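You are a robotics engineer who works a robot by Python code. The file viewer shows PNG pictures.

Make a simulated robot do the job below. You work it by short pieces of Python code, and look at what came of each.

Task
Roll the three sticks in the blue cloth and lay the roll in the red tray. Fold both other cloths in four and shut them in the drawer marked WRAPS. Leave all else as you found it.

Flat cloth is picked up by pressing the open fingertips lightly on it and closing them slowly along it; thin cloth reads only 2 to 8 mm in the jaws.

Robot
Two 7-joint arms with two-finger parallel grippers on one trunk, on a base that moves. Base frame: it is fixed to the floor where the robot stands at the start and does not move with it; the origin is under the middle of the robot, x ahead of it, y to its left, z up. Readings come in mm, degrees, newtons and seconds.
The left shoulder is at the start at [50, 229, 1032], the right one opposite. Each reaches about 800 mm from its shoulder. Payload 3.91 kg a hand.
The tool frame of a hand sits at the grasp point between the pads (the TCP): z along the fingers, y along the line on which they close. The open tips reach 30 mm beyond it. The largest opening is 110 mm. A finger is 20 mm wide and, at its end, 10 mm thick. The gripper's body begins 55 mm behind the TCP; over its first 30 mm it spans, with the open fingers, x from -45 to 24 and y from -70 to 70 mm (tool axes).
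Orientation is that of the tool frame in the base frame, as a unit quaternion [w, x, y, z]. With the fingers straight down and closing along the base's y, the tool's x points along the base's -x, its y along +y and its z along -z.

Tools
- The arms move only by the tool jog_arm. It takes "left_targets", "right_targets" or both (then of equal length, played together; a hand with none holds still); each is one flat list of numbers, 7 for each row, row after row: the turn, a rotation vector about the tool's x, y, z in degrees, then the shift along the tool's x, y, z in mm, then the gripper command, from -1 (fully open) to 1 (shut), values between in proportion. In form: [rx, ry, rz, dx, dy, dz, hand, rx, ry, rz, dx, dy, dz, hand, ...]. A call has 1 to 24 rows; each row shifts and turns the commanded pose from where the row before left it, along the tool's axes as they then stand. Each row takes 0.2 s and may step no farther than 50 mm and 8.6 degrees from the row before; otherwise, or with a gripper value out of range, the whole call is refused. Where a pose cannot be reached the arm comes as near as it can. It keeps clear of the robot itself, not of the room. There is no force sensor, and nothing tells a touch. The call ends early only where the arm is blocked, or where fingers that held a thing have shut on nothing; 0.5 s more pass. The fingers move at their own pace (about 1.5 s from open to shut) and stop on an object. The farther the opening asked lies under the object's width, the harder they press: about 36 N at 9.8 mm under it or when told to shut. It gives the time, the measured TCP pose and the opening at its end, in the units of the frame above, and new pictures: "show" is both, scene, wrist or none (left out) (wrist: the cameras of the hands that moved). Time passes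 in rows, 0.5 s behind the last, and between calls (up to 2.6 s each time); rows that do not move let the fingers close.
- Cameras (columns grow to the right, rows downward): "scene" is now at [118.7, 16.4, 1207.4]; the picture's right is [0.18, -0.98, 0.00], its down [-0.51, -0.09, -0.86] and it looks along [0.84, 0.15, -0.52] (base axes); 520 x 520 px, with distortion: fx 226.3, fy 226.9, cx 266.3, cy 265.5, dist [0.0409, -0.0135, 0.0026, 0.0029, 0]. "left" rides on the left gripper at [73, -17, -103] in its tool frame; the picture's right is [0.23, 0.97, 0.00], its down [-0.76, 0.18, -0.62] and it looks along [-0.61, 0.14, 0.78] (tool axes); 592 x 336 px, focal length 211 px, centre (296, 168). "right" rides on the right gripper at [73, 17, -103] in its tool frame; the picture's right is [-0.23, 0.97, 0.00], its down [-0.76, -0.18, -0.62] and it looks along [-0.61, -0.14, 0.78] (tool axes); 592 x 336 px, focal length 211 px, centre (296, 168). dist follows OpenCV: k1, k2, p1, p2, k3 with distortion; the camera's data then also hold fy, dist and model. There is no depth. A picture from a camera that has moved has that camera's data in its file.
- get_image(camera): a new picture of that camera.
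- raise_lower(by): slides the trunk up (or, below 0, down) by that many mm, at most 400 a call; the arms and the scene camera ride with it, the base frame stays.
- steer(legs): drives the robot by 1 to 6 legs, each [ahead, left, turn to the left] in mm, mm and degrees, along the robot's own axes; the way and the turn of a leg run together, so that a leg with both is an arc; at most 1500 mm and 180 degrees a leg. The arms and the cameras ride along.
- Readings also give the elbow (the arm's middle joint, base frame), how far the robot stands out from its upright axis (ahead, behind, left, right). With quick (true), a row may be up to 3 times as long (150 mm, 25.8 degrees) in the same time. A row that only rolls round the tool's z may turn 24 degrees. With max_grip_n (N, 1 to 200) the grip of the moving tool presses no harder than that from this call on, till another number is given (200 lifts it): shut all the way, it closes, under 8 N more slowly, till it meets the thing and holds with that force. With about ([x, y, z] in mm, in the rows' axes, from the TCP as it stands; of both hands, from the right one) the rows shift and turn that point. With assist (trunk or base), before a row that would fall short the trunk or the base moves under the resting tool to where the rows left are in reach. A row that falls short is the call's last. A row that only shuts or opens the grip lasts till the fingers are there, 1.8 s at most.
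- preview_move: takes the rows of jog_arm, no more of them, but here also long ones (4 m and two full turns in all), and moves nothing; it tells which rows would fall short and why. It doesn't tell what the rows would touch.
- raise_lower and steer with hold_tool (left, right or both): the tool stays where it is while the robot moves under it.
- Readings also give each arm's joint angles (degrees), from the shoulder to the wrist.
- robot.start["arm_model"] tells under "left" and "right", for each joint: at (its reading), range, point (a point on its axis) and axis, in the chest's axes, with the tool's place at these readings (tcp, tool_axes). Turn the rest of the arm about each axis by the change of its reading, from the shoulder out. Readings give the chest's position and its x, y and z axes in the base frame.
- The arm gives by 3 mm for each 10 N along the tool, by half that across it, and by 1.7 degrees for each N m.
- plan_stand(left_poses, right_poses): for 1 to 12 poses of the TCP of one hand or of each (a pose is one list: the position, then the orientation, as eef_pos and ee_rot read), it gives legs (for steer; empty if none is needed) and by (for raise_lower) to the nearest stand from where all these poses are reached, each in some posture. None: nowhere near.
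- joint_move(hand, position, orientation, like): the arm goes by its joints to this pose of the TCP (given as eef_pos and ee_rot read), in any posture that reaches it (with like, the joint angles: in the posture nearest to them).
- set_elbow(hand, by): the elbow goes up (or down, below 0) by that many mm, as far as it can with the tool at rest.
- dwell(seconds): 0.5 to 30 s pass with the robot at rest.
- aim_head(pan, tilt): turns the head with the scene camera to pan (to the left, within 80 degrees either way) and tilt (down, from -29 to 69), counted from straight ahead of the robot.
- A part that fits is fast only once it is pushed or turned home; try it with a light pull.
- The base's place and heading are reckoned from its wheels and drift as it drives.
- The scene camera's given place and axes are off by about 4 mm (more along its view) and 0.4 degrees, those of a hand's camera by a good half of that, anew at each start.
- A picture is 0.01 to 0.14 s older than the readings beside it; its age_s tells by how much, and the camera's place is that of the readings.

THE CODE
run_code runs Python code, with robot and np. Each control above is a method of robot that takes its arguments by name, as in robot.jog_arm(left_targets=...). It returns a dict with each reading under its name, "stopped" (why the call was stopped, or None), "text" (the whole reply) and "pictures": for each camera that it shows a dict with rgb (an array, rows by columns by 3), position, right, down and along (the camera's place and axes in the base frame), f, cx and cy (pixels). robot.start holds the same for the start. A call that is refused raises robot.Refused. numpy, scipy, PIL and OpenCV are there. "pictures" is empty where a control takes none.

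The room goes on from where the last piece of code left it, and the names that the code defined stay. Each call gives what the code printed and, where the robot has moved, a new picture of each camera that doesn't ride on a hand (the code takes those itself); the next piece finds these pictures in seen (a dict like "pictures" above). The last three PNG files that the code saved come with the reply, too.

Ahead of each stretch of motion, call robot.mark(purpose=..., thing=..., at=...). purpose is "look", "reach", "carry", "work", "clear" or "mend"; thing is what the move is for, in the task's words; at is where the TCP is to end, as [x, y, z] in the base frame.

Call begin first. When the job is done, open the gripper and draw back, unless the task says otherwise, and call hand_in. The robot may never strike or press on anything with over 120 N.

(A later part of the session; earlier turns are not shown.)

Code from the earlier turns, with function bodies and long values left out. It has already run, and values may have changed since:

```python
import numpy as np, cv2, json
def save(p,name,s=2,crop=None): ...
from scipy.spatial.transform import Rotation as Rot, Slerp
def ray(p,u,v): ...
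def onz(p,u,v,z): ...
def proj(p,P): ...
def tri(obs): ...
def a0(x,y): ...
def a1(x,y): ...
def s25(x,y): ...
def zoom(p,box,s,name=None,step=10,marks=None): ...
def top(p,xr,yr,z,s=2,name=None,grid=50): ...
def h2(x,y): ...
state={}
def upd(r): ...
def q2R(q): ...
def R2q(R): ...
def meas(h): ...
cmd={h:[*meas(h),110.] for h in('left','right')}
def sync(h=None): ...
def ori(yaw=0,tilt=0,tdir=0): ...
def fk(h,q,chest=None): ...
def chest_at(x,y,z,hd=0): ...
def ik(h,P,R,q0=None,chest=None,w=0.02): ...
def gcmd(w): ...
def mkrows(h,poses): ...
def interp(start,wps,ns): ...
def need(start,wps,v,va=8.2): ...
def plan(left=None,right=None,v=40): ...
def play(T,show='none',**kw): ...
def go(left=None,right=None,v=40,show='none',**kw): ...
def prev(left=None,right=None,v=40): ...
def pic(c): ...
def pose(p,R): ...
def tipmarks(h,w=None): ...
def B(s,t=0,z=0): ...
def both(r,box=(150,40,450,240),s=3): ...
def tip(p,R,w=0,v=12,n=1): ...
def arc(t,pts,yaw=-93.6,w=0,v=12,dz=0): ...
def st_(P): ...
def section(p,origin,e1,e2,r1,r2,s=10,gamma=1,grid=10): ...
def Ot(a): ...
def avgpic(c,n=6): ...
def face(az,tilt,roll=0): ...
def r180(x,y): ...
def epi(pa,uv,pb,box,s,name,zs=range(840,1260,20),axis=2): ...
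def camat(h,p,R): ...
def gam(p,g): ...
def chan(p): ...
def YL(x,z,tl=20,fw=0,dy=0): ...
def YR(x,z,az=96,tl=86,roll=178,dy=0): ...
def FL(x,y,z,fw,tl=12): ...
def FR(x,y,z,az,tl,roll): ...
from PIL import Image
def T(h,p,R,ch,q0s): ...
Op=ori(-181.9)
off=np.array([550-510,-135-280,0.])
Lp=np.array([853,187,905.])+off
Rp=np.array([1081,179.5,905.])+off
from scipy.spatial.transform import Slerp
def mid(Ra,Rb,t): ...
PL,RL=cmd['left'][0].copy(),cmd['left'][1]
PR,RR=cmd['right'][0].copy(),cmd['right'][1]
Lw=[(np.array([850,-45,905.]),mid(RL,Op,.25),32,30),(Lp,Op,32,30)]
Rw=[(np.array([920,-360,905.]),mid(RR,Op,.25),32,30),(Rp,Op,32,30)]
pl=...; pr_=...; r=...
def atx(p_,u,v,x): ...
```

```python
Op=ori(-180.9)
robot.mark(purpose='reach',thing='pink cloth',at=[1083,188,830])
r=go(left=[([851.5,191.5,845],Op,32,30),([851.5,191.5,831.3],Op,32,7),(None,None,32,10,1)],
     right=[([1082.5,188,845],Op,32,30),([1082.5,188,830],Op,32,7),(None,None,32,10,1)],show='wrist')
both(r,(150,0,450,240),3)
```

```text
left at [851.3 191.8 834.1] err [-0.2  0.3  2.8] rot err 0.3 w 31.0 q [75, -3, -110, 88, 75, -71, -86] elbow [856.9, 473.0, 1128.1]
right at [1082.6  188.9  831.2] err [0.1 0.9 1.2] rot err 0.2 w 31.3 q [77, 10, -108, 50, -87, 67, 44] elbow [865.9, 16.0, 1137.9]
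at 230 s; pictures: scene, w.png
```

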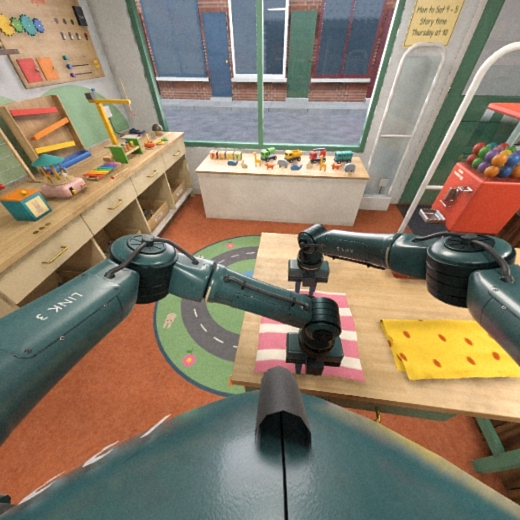

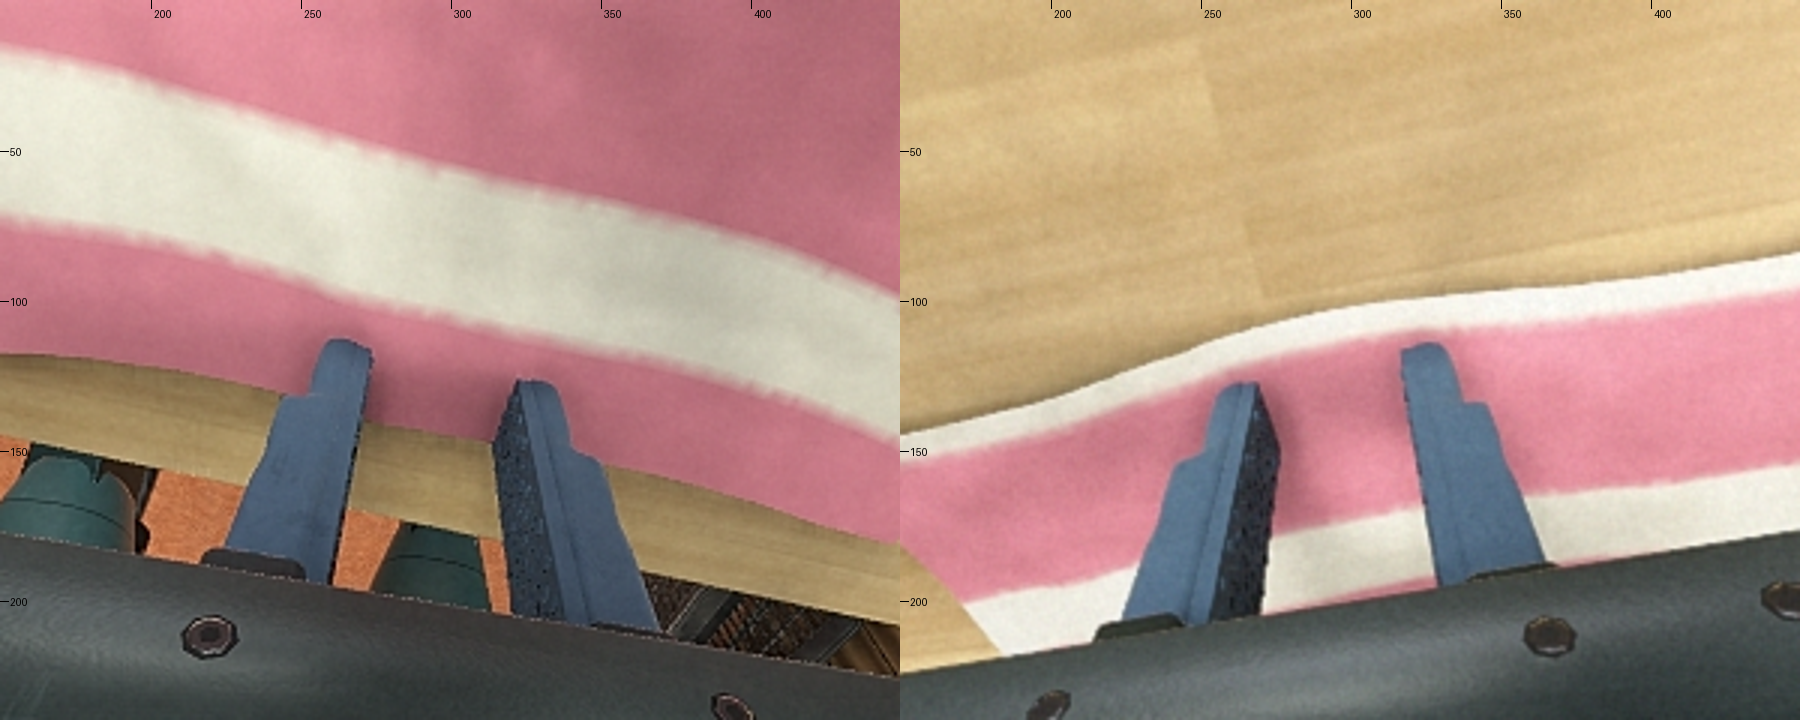

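```python
robot.mark(purpose='work',thing='pink cloth',at=[1083,188,830])
r=go(left=[(None,None,0,10,6),(None,None,0,10,2)],right=[(None,None,0,10,6),(None,None,0,10,2)],show='wrist',max_grip_n=200)
both(r,(150,0,450,240),3)
```

```text
STOPPED stopped in row 5 (left hand): the held thing left the tool; the commanded pose is now the measured one
0.0, -210.0]
trunk travel left (down, up): [-432.0, 71.0]
robot x, y, heading: [516.9, 273.3, 0.9]
stands out: [670.0, 300.0, 300.0, 340.0]
chest position: [512.2, 274.3, 1211.9]
chest axes: [[0.9999, 0.0134, 0.0001], [-0.0134, 0.9999, -0.0001], [-0.0001, 0.0001, 1.0]]
head pan, tilt: [2.1, 44.0]
stopped in row 5 (left hand): the held thing left the tool; the commanded pose is now the measured one
left at [851.  191.3 834.3] err [0. 0. 0.] rot err 0.0 w 5.9 q [76, -3, -110, 88, 75, -71, -85] elbow [856.9, 474.1, 1128.1]
right at [1081.9  188.6  831.4] err [0. 0. 0.] rot err 0.0 w 5.6 q [77, 10, -108, 51, -87, 67, 44] elbow [866.1, 13.9, 1138.0]
at 233 s; pictures: scene, w.png
```

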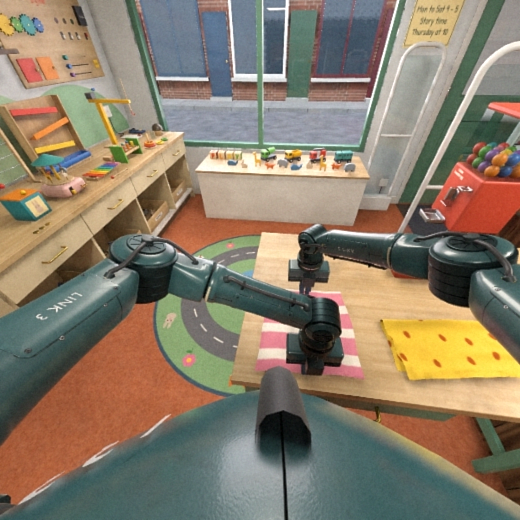

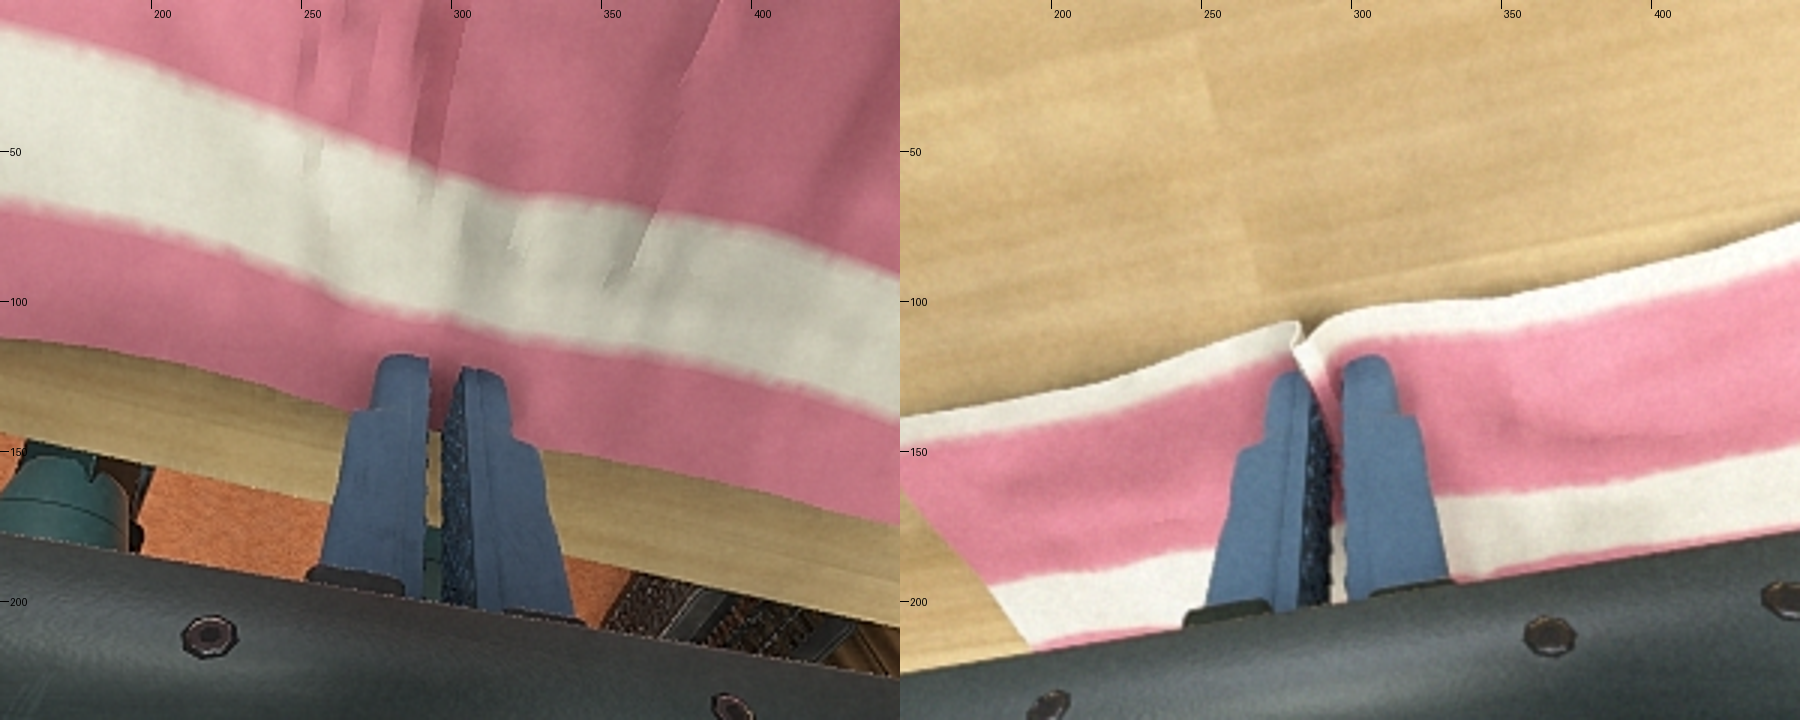

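```python
robot.mark(purpose='mend',thing='pink cloth',at=[851,191,842])
r=go(left=[([851,191.5,843],Op,56,10,2),(None,None,56,10,2),(None,None,56,10,3)],
     right=[([1082,188.5,831],Op,0,10,2),(None,None,0,10,2),([1080,188.5,853],Op,0,8,3)],show='wrist')
both(r,(100,0,500,240),2.3)
p=avgpic('scene',2)
top(p,(780,1150),(-100,420),803,2.2,'t.png')
```

```text
left at [851.7 191.4 842.7] err [ 0.7 -0.1 -0.3] rot err 0.3 w 56.1 q [76, -2, -109, 89, 76, -72, -86] elbow [857.9, 475.1, 1131.9]
right at [1080.5  188.6  852.2] err [ 0.5  0.1 -0.8] rot err 0.3 w 1.9 q [80, 12, -107, 55, -87, 68, 46] elbow [866.9, 5.2, 1151.0]
at 235 s; pictures: scene, w.png, t.png
```

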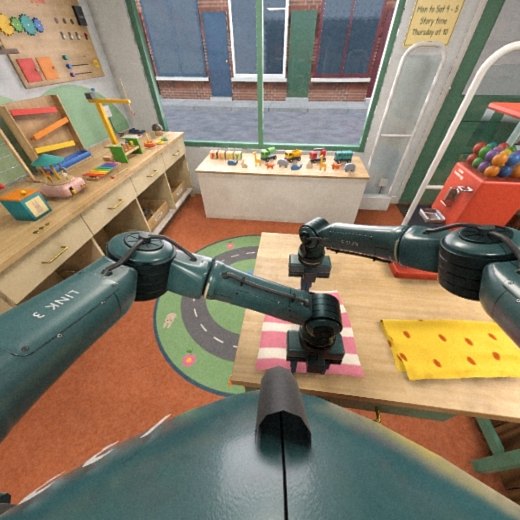

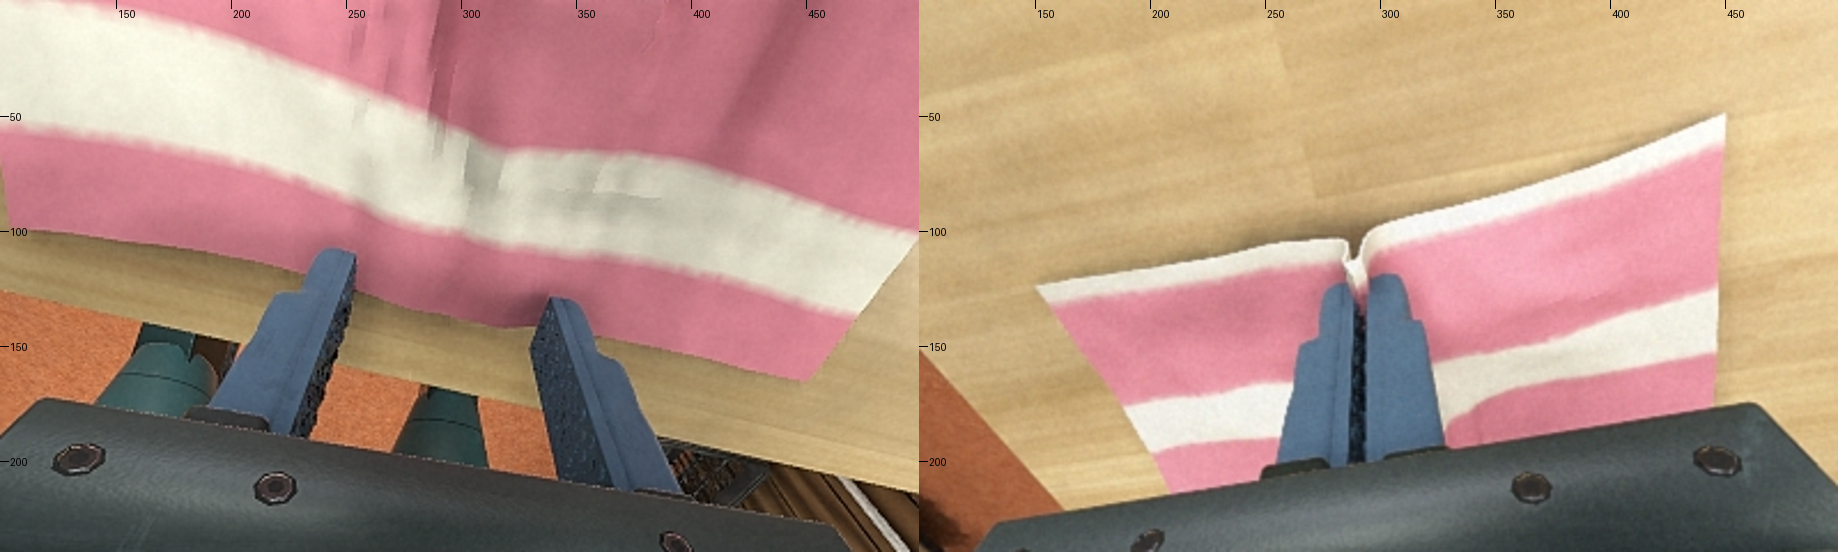

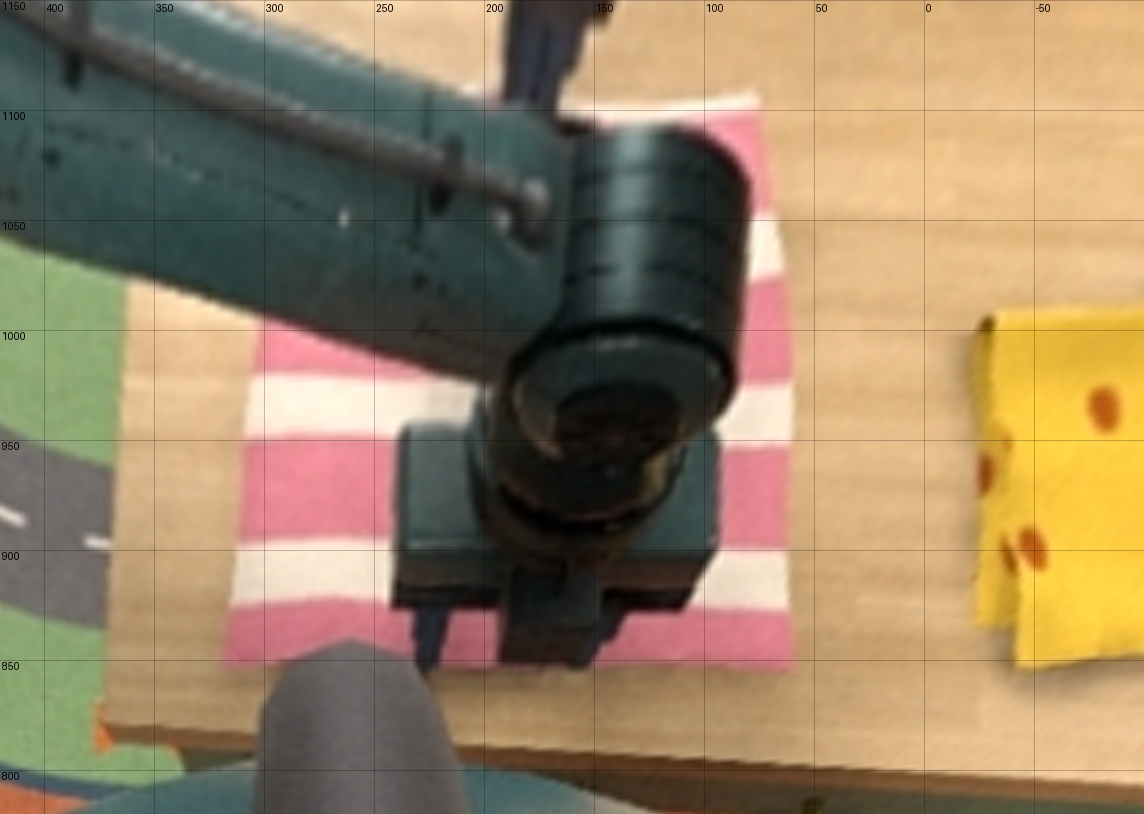

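```python
pl=avgpic('left',2); pr_=avgpic('right',2)
top(pl,(800,950),(0,380),803,3,'a.png'); top(pr_,(950,1150),(0,380),803,3,'b.png')
for nm,p_,u,v in [('NL',pl,104,98),('NR',pl,449,165),('FL',pr_,150.5,123),('FR',pr_,450,49)]:
    print(nm,np.round(onz(p_,u,v,803),1))
```

```text
NL [845.7 323.8 803. ]
NR [844.3  55.3 803. ]
FL [1107.1  300.7  803. ]
FR [1105.1   81.6  803. ]
at 235 s; pictures: a.png, b.png
```

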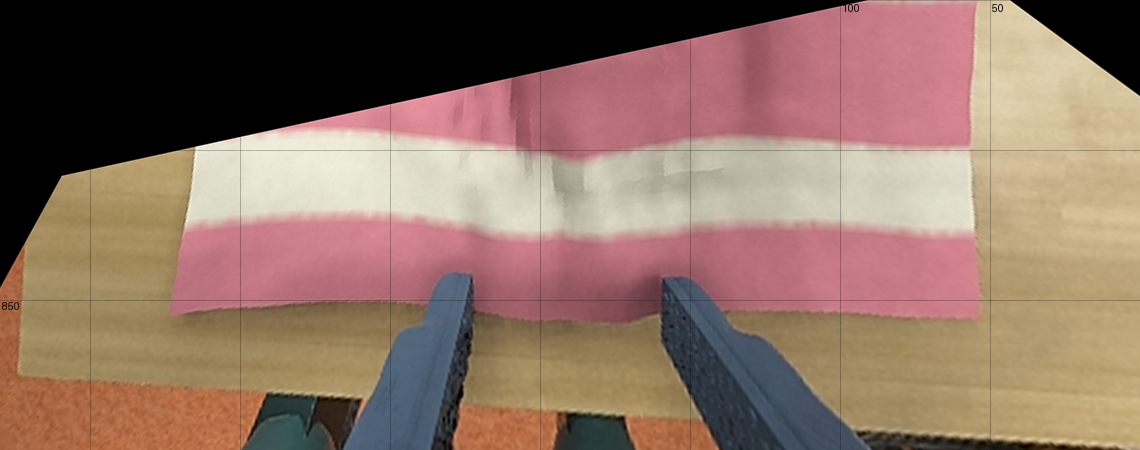

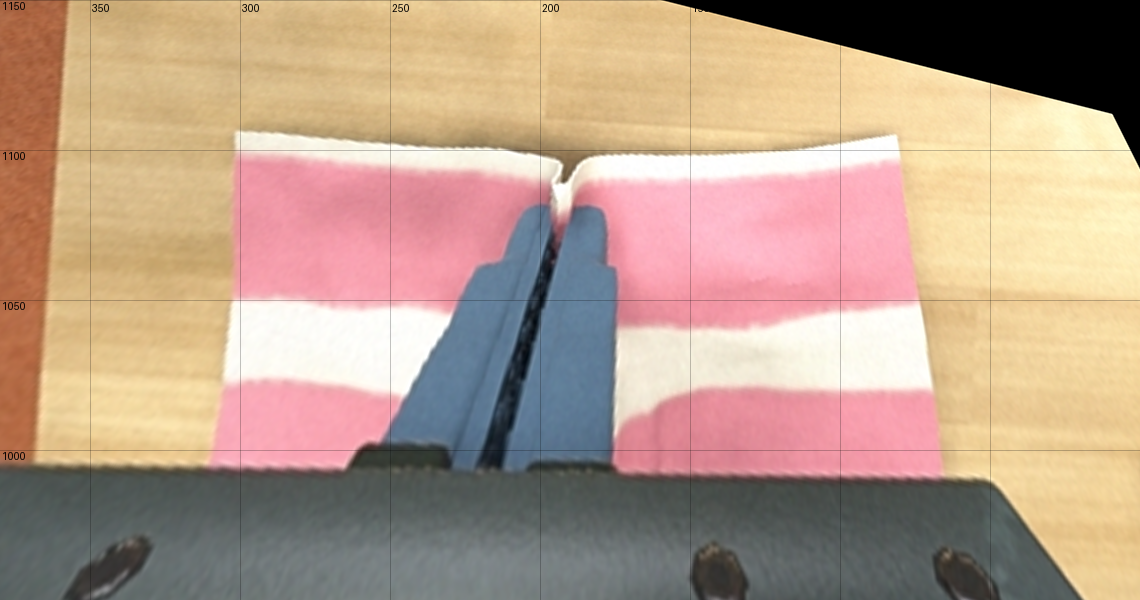

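```python
robot.mark(purpose='work',thing='pink cloth',at=[861,189,832])
r=go(left=[([861.5,189.5,840],Op,47,10,2),([861.5,189.5,831.5],Op,47,5,2),(None,None,47,10,1),(None,None,0,10,8),(None,None,0,10,2)],show='wrist')
both(r,(100,0,500,240),2.3)
```

```text
left at [862.3 189.  833.9] err [ 0.8 -0.5  2.4] rot err 0.4 w 9.3 q [75, -3, -109, 85, 76, -71, -89] elbow [856.0, 473.0, 1126.0]
at 244 s; pictures: scene, w.png
```

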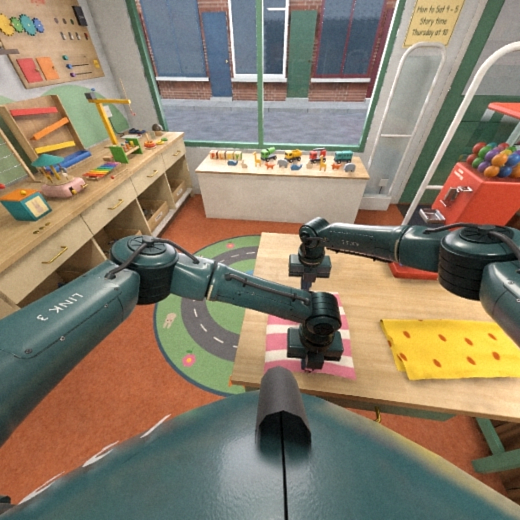

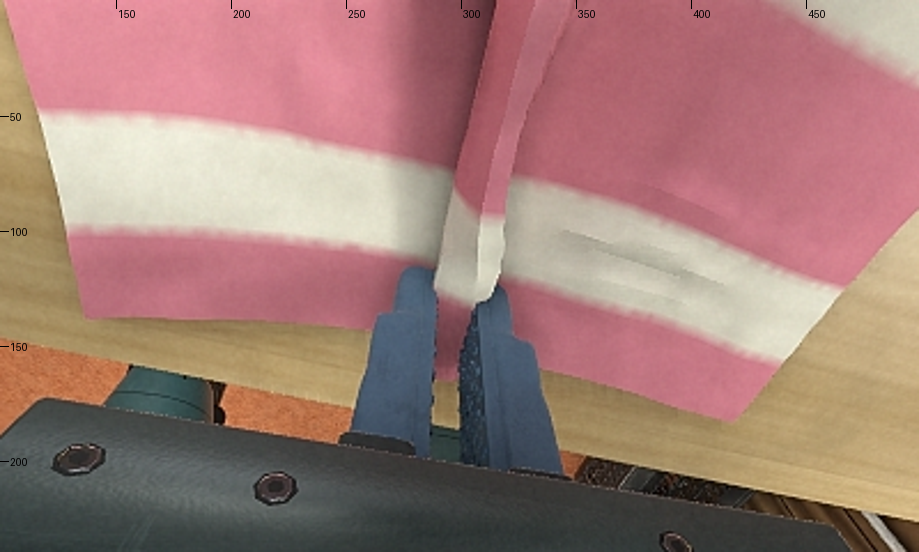

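```python
robot.mark(purpose='work',thing='pink cloth',at=[1078,200,965])
r=go(left=[([859,189.5,860],Op,0,12),([851,190,945],Op,0,20),([849,200,965],Op,0,20)],
     right=[([1081,188.5,864],Op,0,12),([1078,188,945],Op,0,20),([1076,198,965],Op,0,20)],show='wrist')
both(r,(0,0,592,336),1.5)
p=avgpic('scene',2); zoom(p,(220,240,420,420),5,'t.png')
```

```text
left at [850.1 200.7 964.8] err [ 1.1  0.7 -0.2] rot err 0.3 w 9.3 q [88, 2, -98, 100, 86, -82, -83] elbow [870.0, 497.9, 1197.1]
right at [1075.5  198.1  964.9] err [-0.5  0.1 -0.1] rot err 0.4 w 1.9 q [91, 15, -103, 65, -83, 78, 50] elbow [870.0, -14.0, 1213.0]
at 247 s; pictures: scene, w.png, t.png
```

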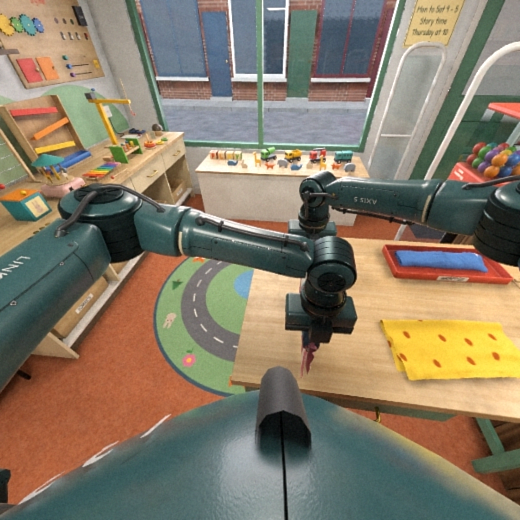

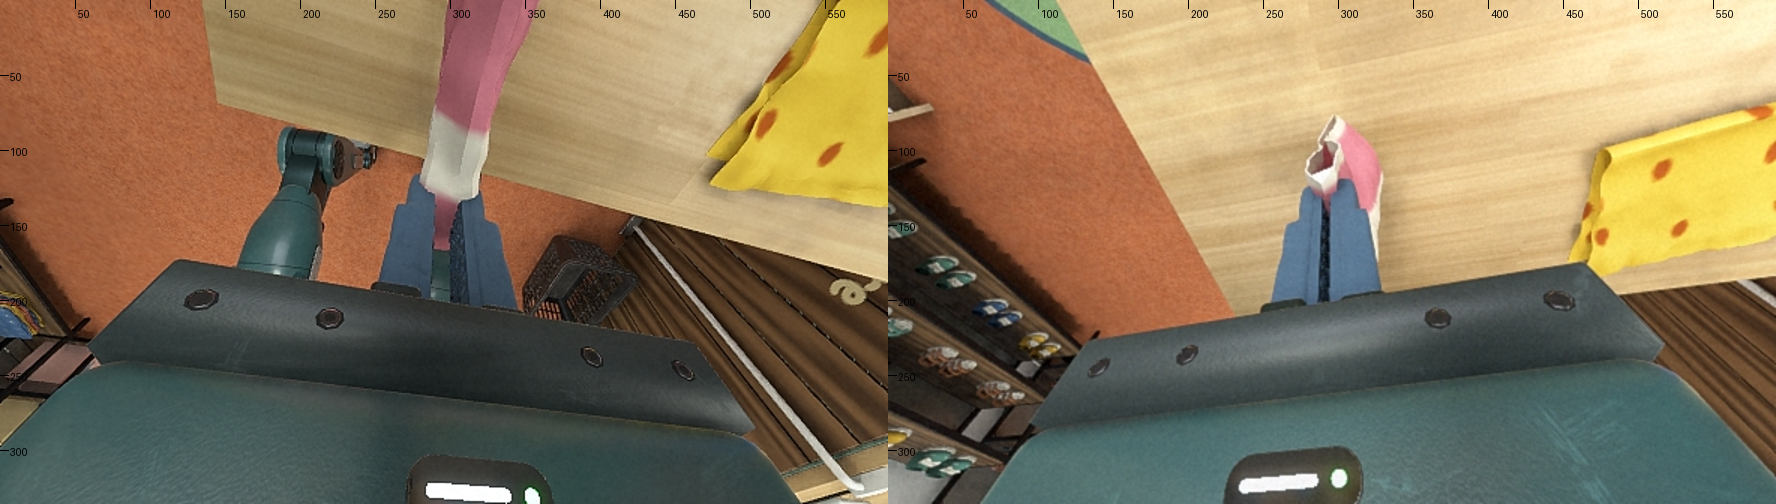

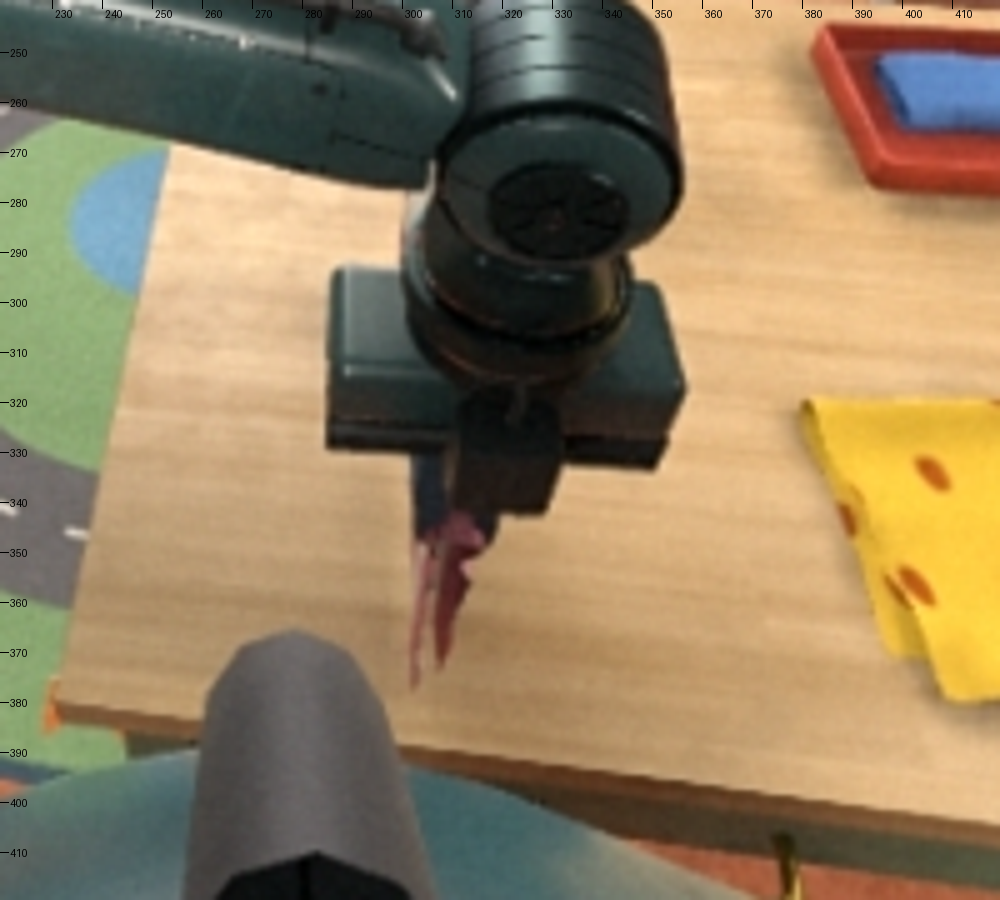

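```python
for nm,u,v in [('Lhalf',302.2,377.3),('Rhalf',307.2,373.5)]:
    print(nm,[np.round(atx(p,u,v,x)) for x in (830,838,846)])
pr_=avgpic('right',2); zoom(pr_,(250,60,350,160),9,'a.png')
for nm,u,v in [('c1',298,77),('c2',304,79)]:
    print(nm,[np.round(onz(pr_,u,v,z)) for z in (810,820,830)])
def tiltY(a): return Rot.from_rotvec([np.radians(a),0,0])*Op   # a>0: tips toward +y
print(tiltY(30).apply([0,0,1]))
for h,x in (('left',848),('right',1075)):
    for y,z,a in ((330,935,0),(175,822,35),(290,822,-30),(130,935,0)):
        R=tiltY(a); q,e,el=ik(h,np.array([x,y,z])-R.apply([0,0,30]),R); print(h,y,a,np.round(q),round(e,1))
```

```text
Lhalf [array([830., 207., 819.]), array([838., 204., 798.]), array([846., 201., 776.])]
Rhalf [array([830., 198., 842.]), array([838., 195., 822.]), array([846., 192., 801.])]
c1 [array([1078.,  195.,  810.]), array([1081.,  195.,  820.]), array([1084.,  194.,  830.])]
c2 [array([1074.,  189.,  810.]), array([1077.,  189.,  820.]), array([1080.,  188.,  830.])]
[ 0.   0.5 -0.9]
left 330 0 [  89.   26. -101.  120.   84.  -81.  -88.] 0.0
left 175 35 [  56.  -22.  -92.   60.   53. -114.  -98.] 24.0
left 290 -30 [  68.   37. -105.  114.   67.  -43. -101.] 0.0
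left 130 0 [ 87. -11. -97.  85.  87. -83. -85.] 0.0
right 330 0 [  88.   -9. -102.   40.  -82.   81.   50.] 0.0
right 175 35 [ 66.  29. -87.  59. -68.  57.  17.] 0.0
right 290 -30 [  69.  -22.  -90.   20. -126.   90.   47.] 32.3
right 130 0 [  92.   25. -104.   71.  -84.   78.   46.] 0.0
at 248 s; pictures: a.png
```

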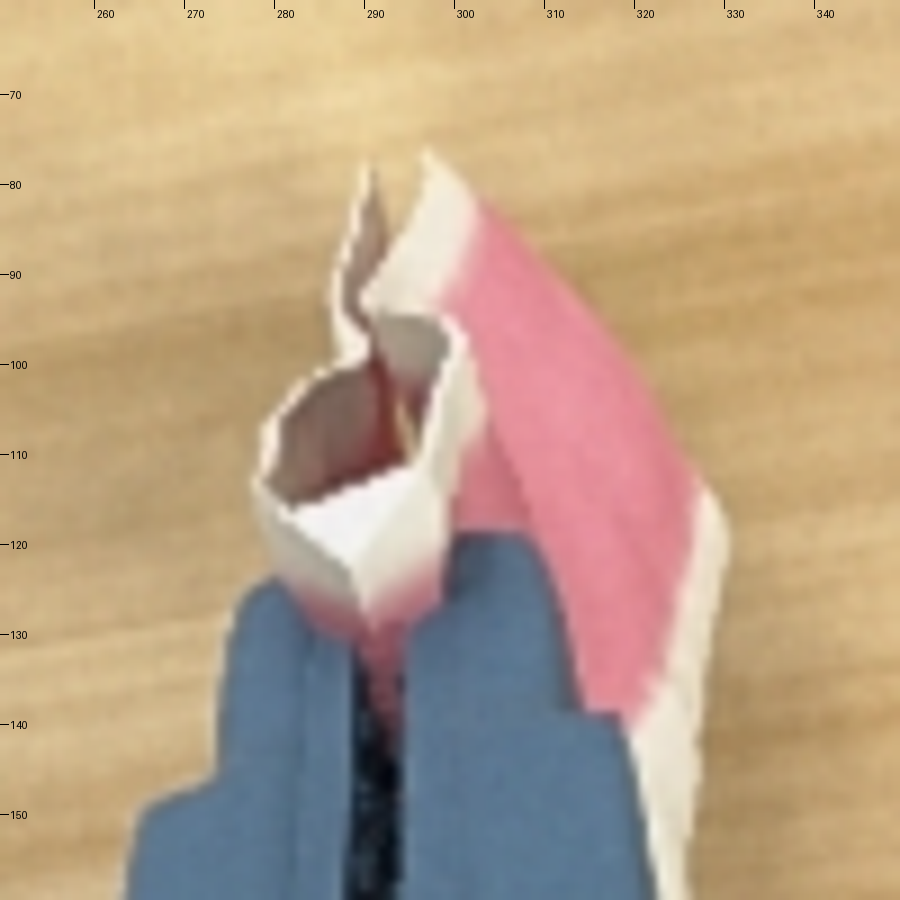

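```python
def lay(x):
    return [tip((x,332,933),tiltY(0),0,22),tip((x,318,912),tiltY(2),0,12),tip((x,250,858),tiltY(14),0,14),tip((x,195,820),tiltY(26),0,12)]
Lw,Rw=lay(848),lay(1075)
pr=prev(Lw,Rw)
if 'every row' in pr['text']:
    robot.mark(purpose='work',thing='pink cloth',at=[1075,182,847])
    r=go(Lw,Rw,show='wrist')
    both(r,(0,0,592,336),1.5)
    p=avgpic('scene',2); top(p,(780,1150),(-100,420),803,2.2,'t.png')
```

```text
24 rows; every row is in reach
left at [850.1 182.3 846.7] err [ 2.1  0.5 -0.3] rot err 0.1 w 9.0 q [75, -21, -113, 66, 84, -94, -90] elbow [832.0, 378.0, 1130.0]
right at [1075.9  180.9  846. ] err [ 0.9 -0.9 -1. ] rot err 0.4 w 1.9 q [71, 25, -93, 60, -76, 58, 28] elbow [841.0, -61.0, 1114.0]
at 253 s; pictures: scene, w.png, t.png
```

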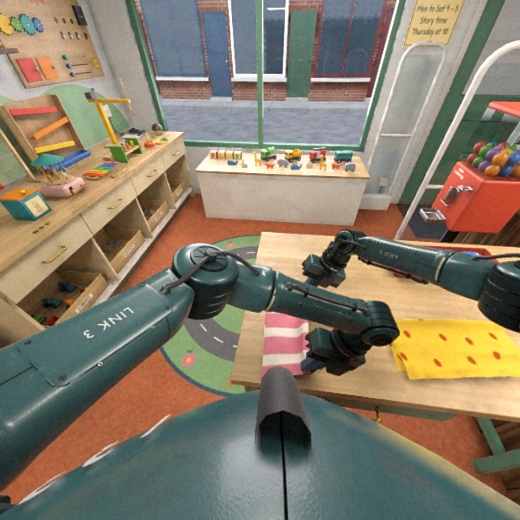

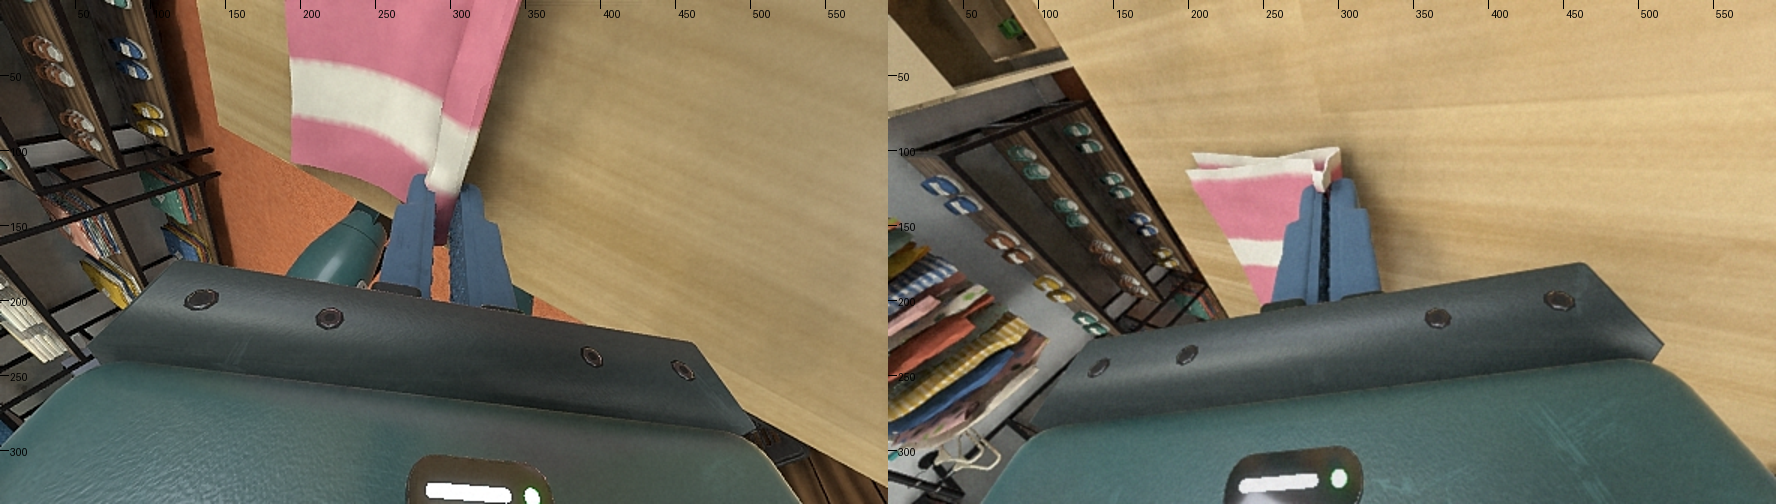

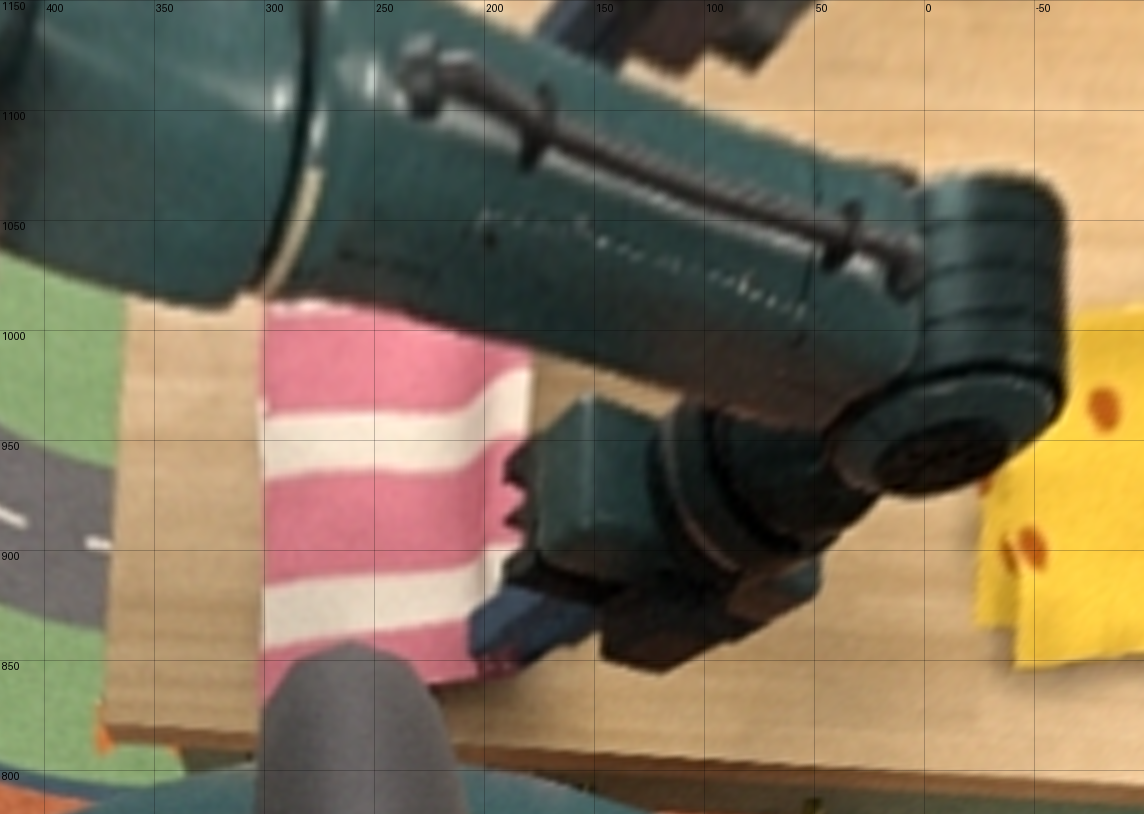

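```python
def rel(x): return [tip((x,191,819),tiltY(25),26,10,3),tip((x,172,824),tiltY(20),26,10),tip((x,160,850),tiltY(14),30,18),tip((x,160,885),tiltY(6),36,30)]
robot.mark(purpose='clear',thing='pink cloth',at=[1073,157,915])
Lw,Rw=rel(851),rel(1073)
pr=prev(Lw,Rw)
r=go(Lw,Rw,show='wrist')
both(r,(0,0,592,336),1.5)
p=avgpic('scene',2); top(p,(780,1150),(-100,420),803,2.2,'t.png')
```

```text
9 rows; every row is in reach
left at [852.4 157.4 914.6] err [ 1.4  0.5 -0.2] rot err 0.3 w 36.0 q [83, -11, -103, 84, 84, -84, -86] elbow [858.0, 431.0, 1168.0]
right at [1074.1  156.3  914.1] err [ 1.1 -0.6 -0.7] rot err 0.3 w 35.6 q [85, 24, -103, 68, -84, 71, 45] elbow [856.9, -56.1, 1181.1]
at 255 s; pictures: scene, w.png, t.png
```

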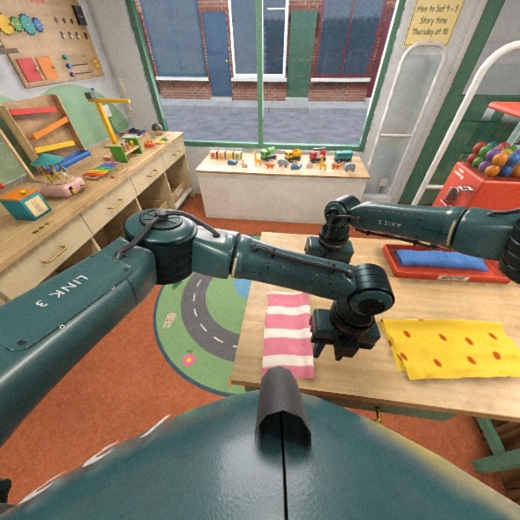

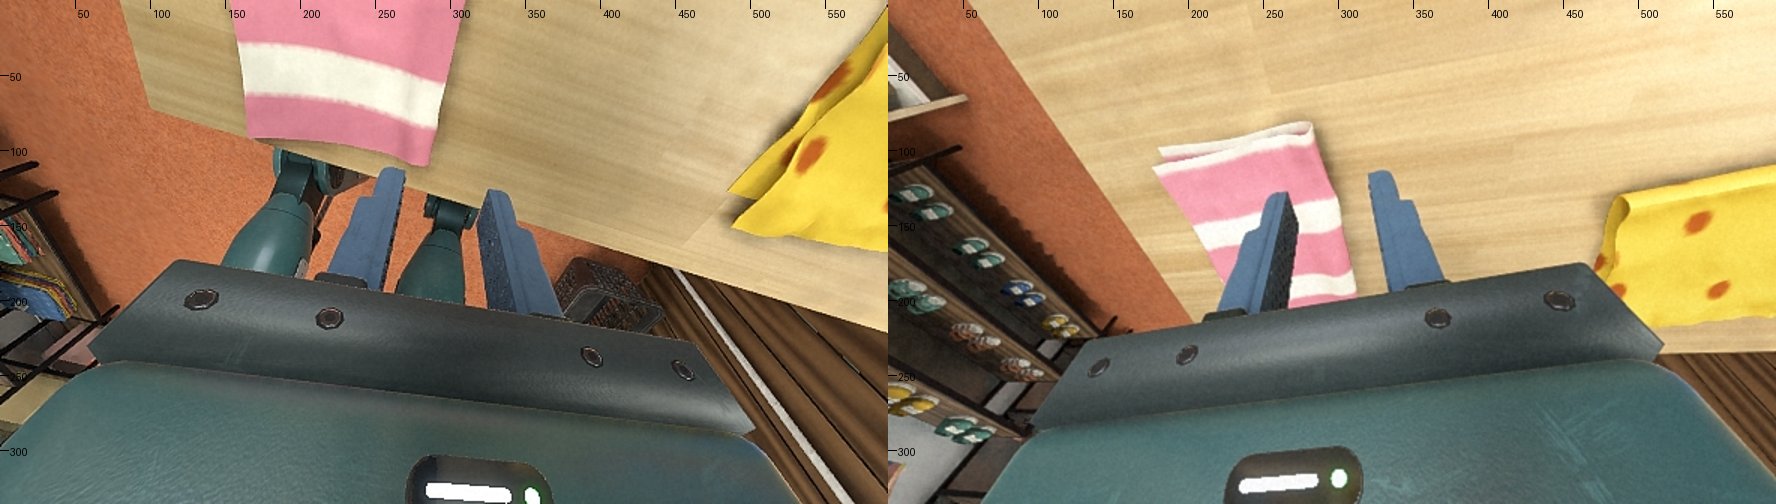

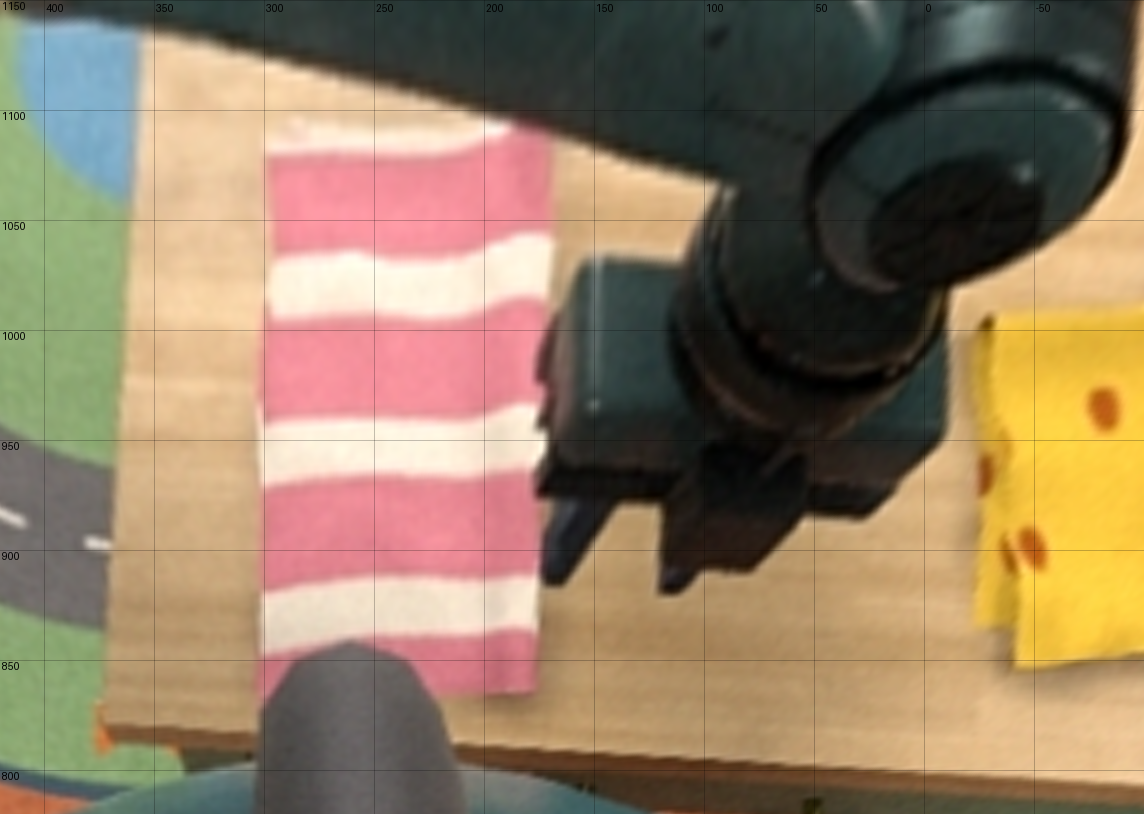

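```python
pl=r['pictures']['left']
def rd(p_,u,v):
    d=ray(p_,u,v); return d[1] if isinstance(d,tuple) else d
for nm,a,b in [('knee',(198,108),(298,140)),('ring',(190,140),(297,160))]:
    da,db=rd(pl,*a),rd(pl,*b); c=pl['position']
    for x in (100,130,160,190):
        A=c+da*(515+x-c[0])/da[0]; B=c+db*(515+x-c[0])/db[0]; print(nm,x,np.round(A-[515,274,0]),np.round(B-[515,274,0]))
robot.mark(purpose='reach',thing='drawer marked WRAPS',at=[932,128,914])
r=upd(robot.steer(legs=[[-142,-26,0]])); sync(); print({k:state[k] for k in ('robot x, y, heading','chest position','stopped')})
p=avgpic('scene',3); zoom(p,(230,290,470,420),5,'t.png')
pl=pic('left'); pr_=pic('right')
im=np.vstack([pl['rgb'],pr_['rgb']]); Image.fromarray(im).resize((1184,1344),Image.LANCZOS).save('w.png')
```

```text
knee 100 [100. 187. 431.] [ 100. -129.  478.]
knee 130 [130. 158. 488.] [ 130. -128.  530.]
knee 160 [160. 129. 545.] [ 160. -126.  583.]
knee 190 [190. 100. 602.] [ 190. -124.  635.]
ring 100 [100. 127. 599.] [ 100. -136.  578.]
ring 130 [130. 104. 640.] [ 130. -134.  621.]
ring 160 [160.  81. 680.] [ 160. -131.  664.]
ring 190 [190.  58. 721.] [ 190. -129.  706.]
{'robot x, y, heading': [377.5, 249.9, 0.9], 'chest position': [374.8, 247.5, 1210.0], 'stopped': None}
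at 257 s; pictures: scene, t.png, w.png
```

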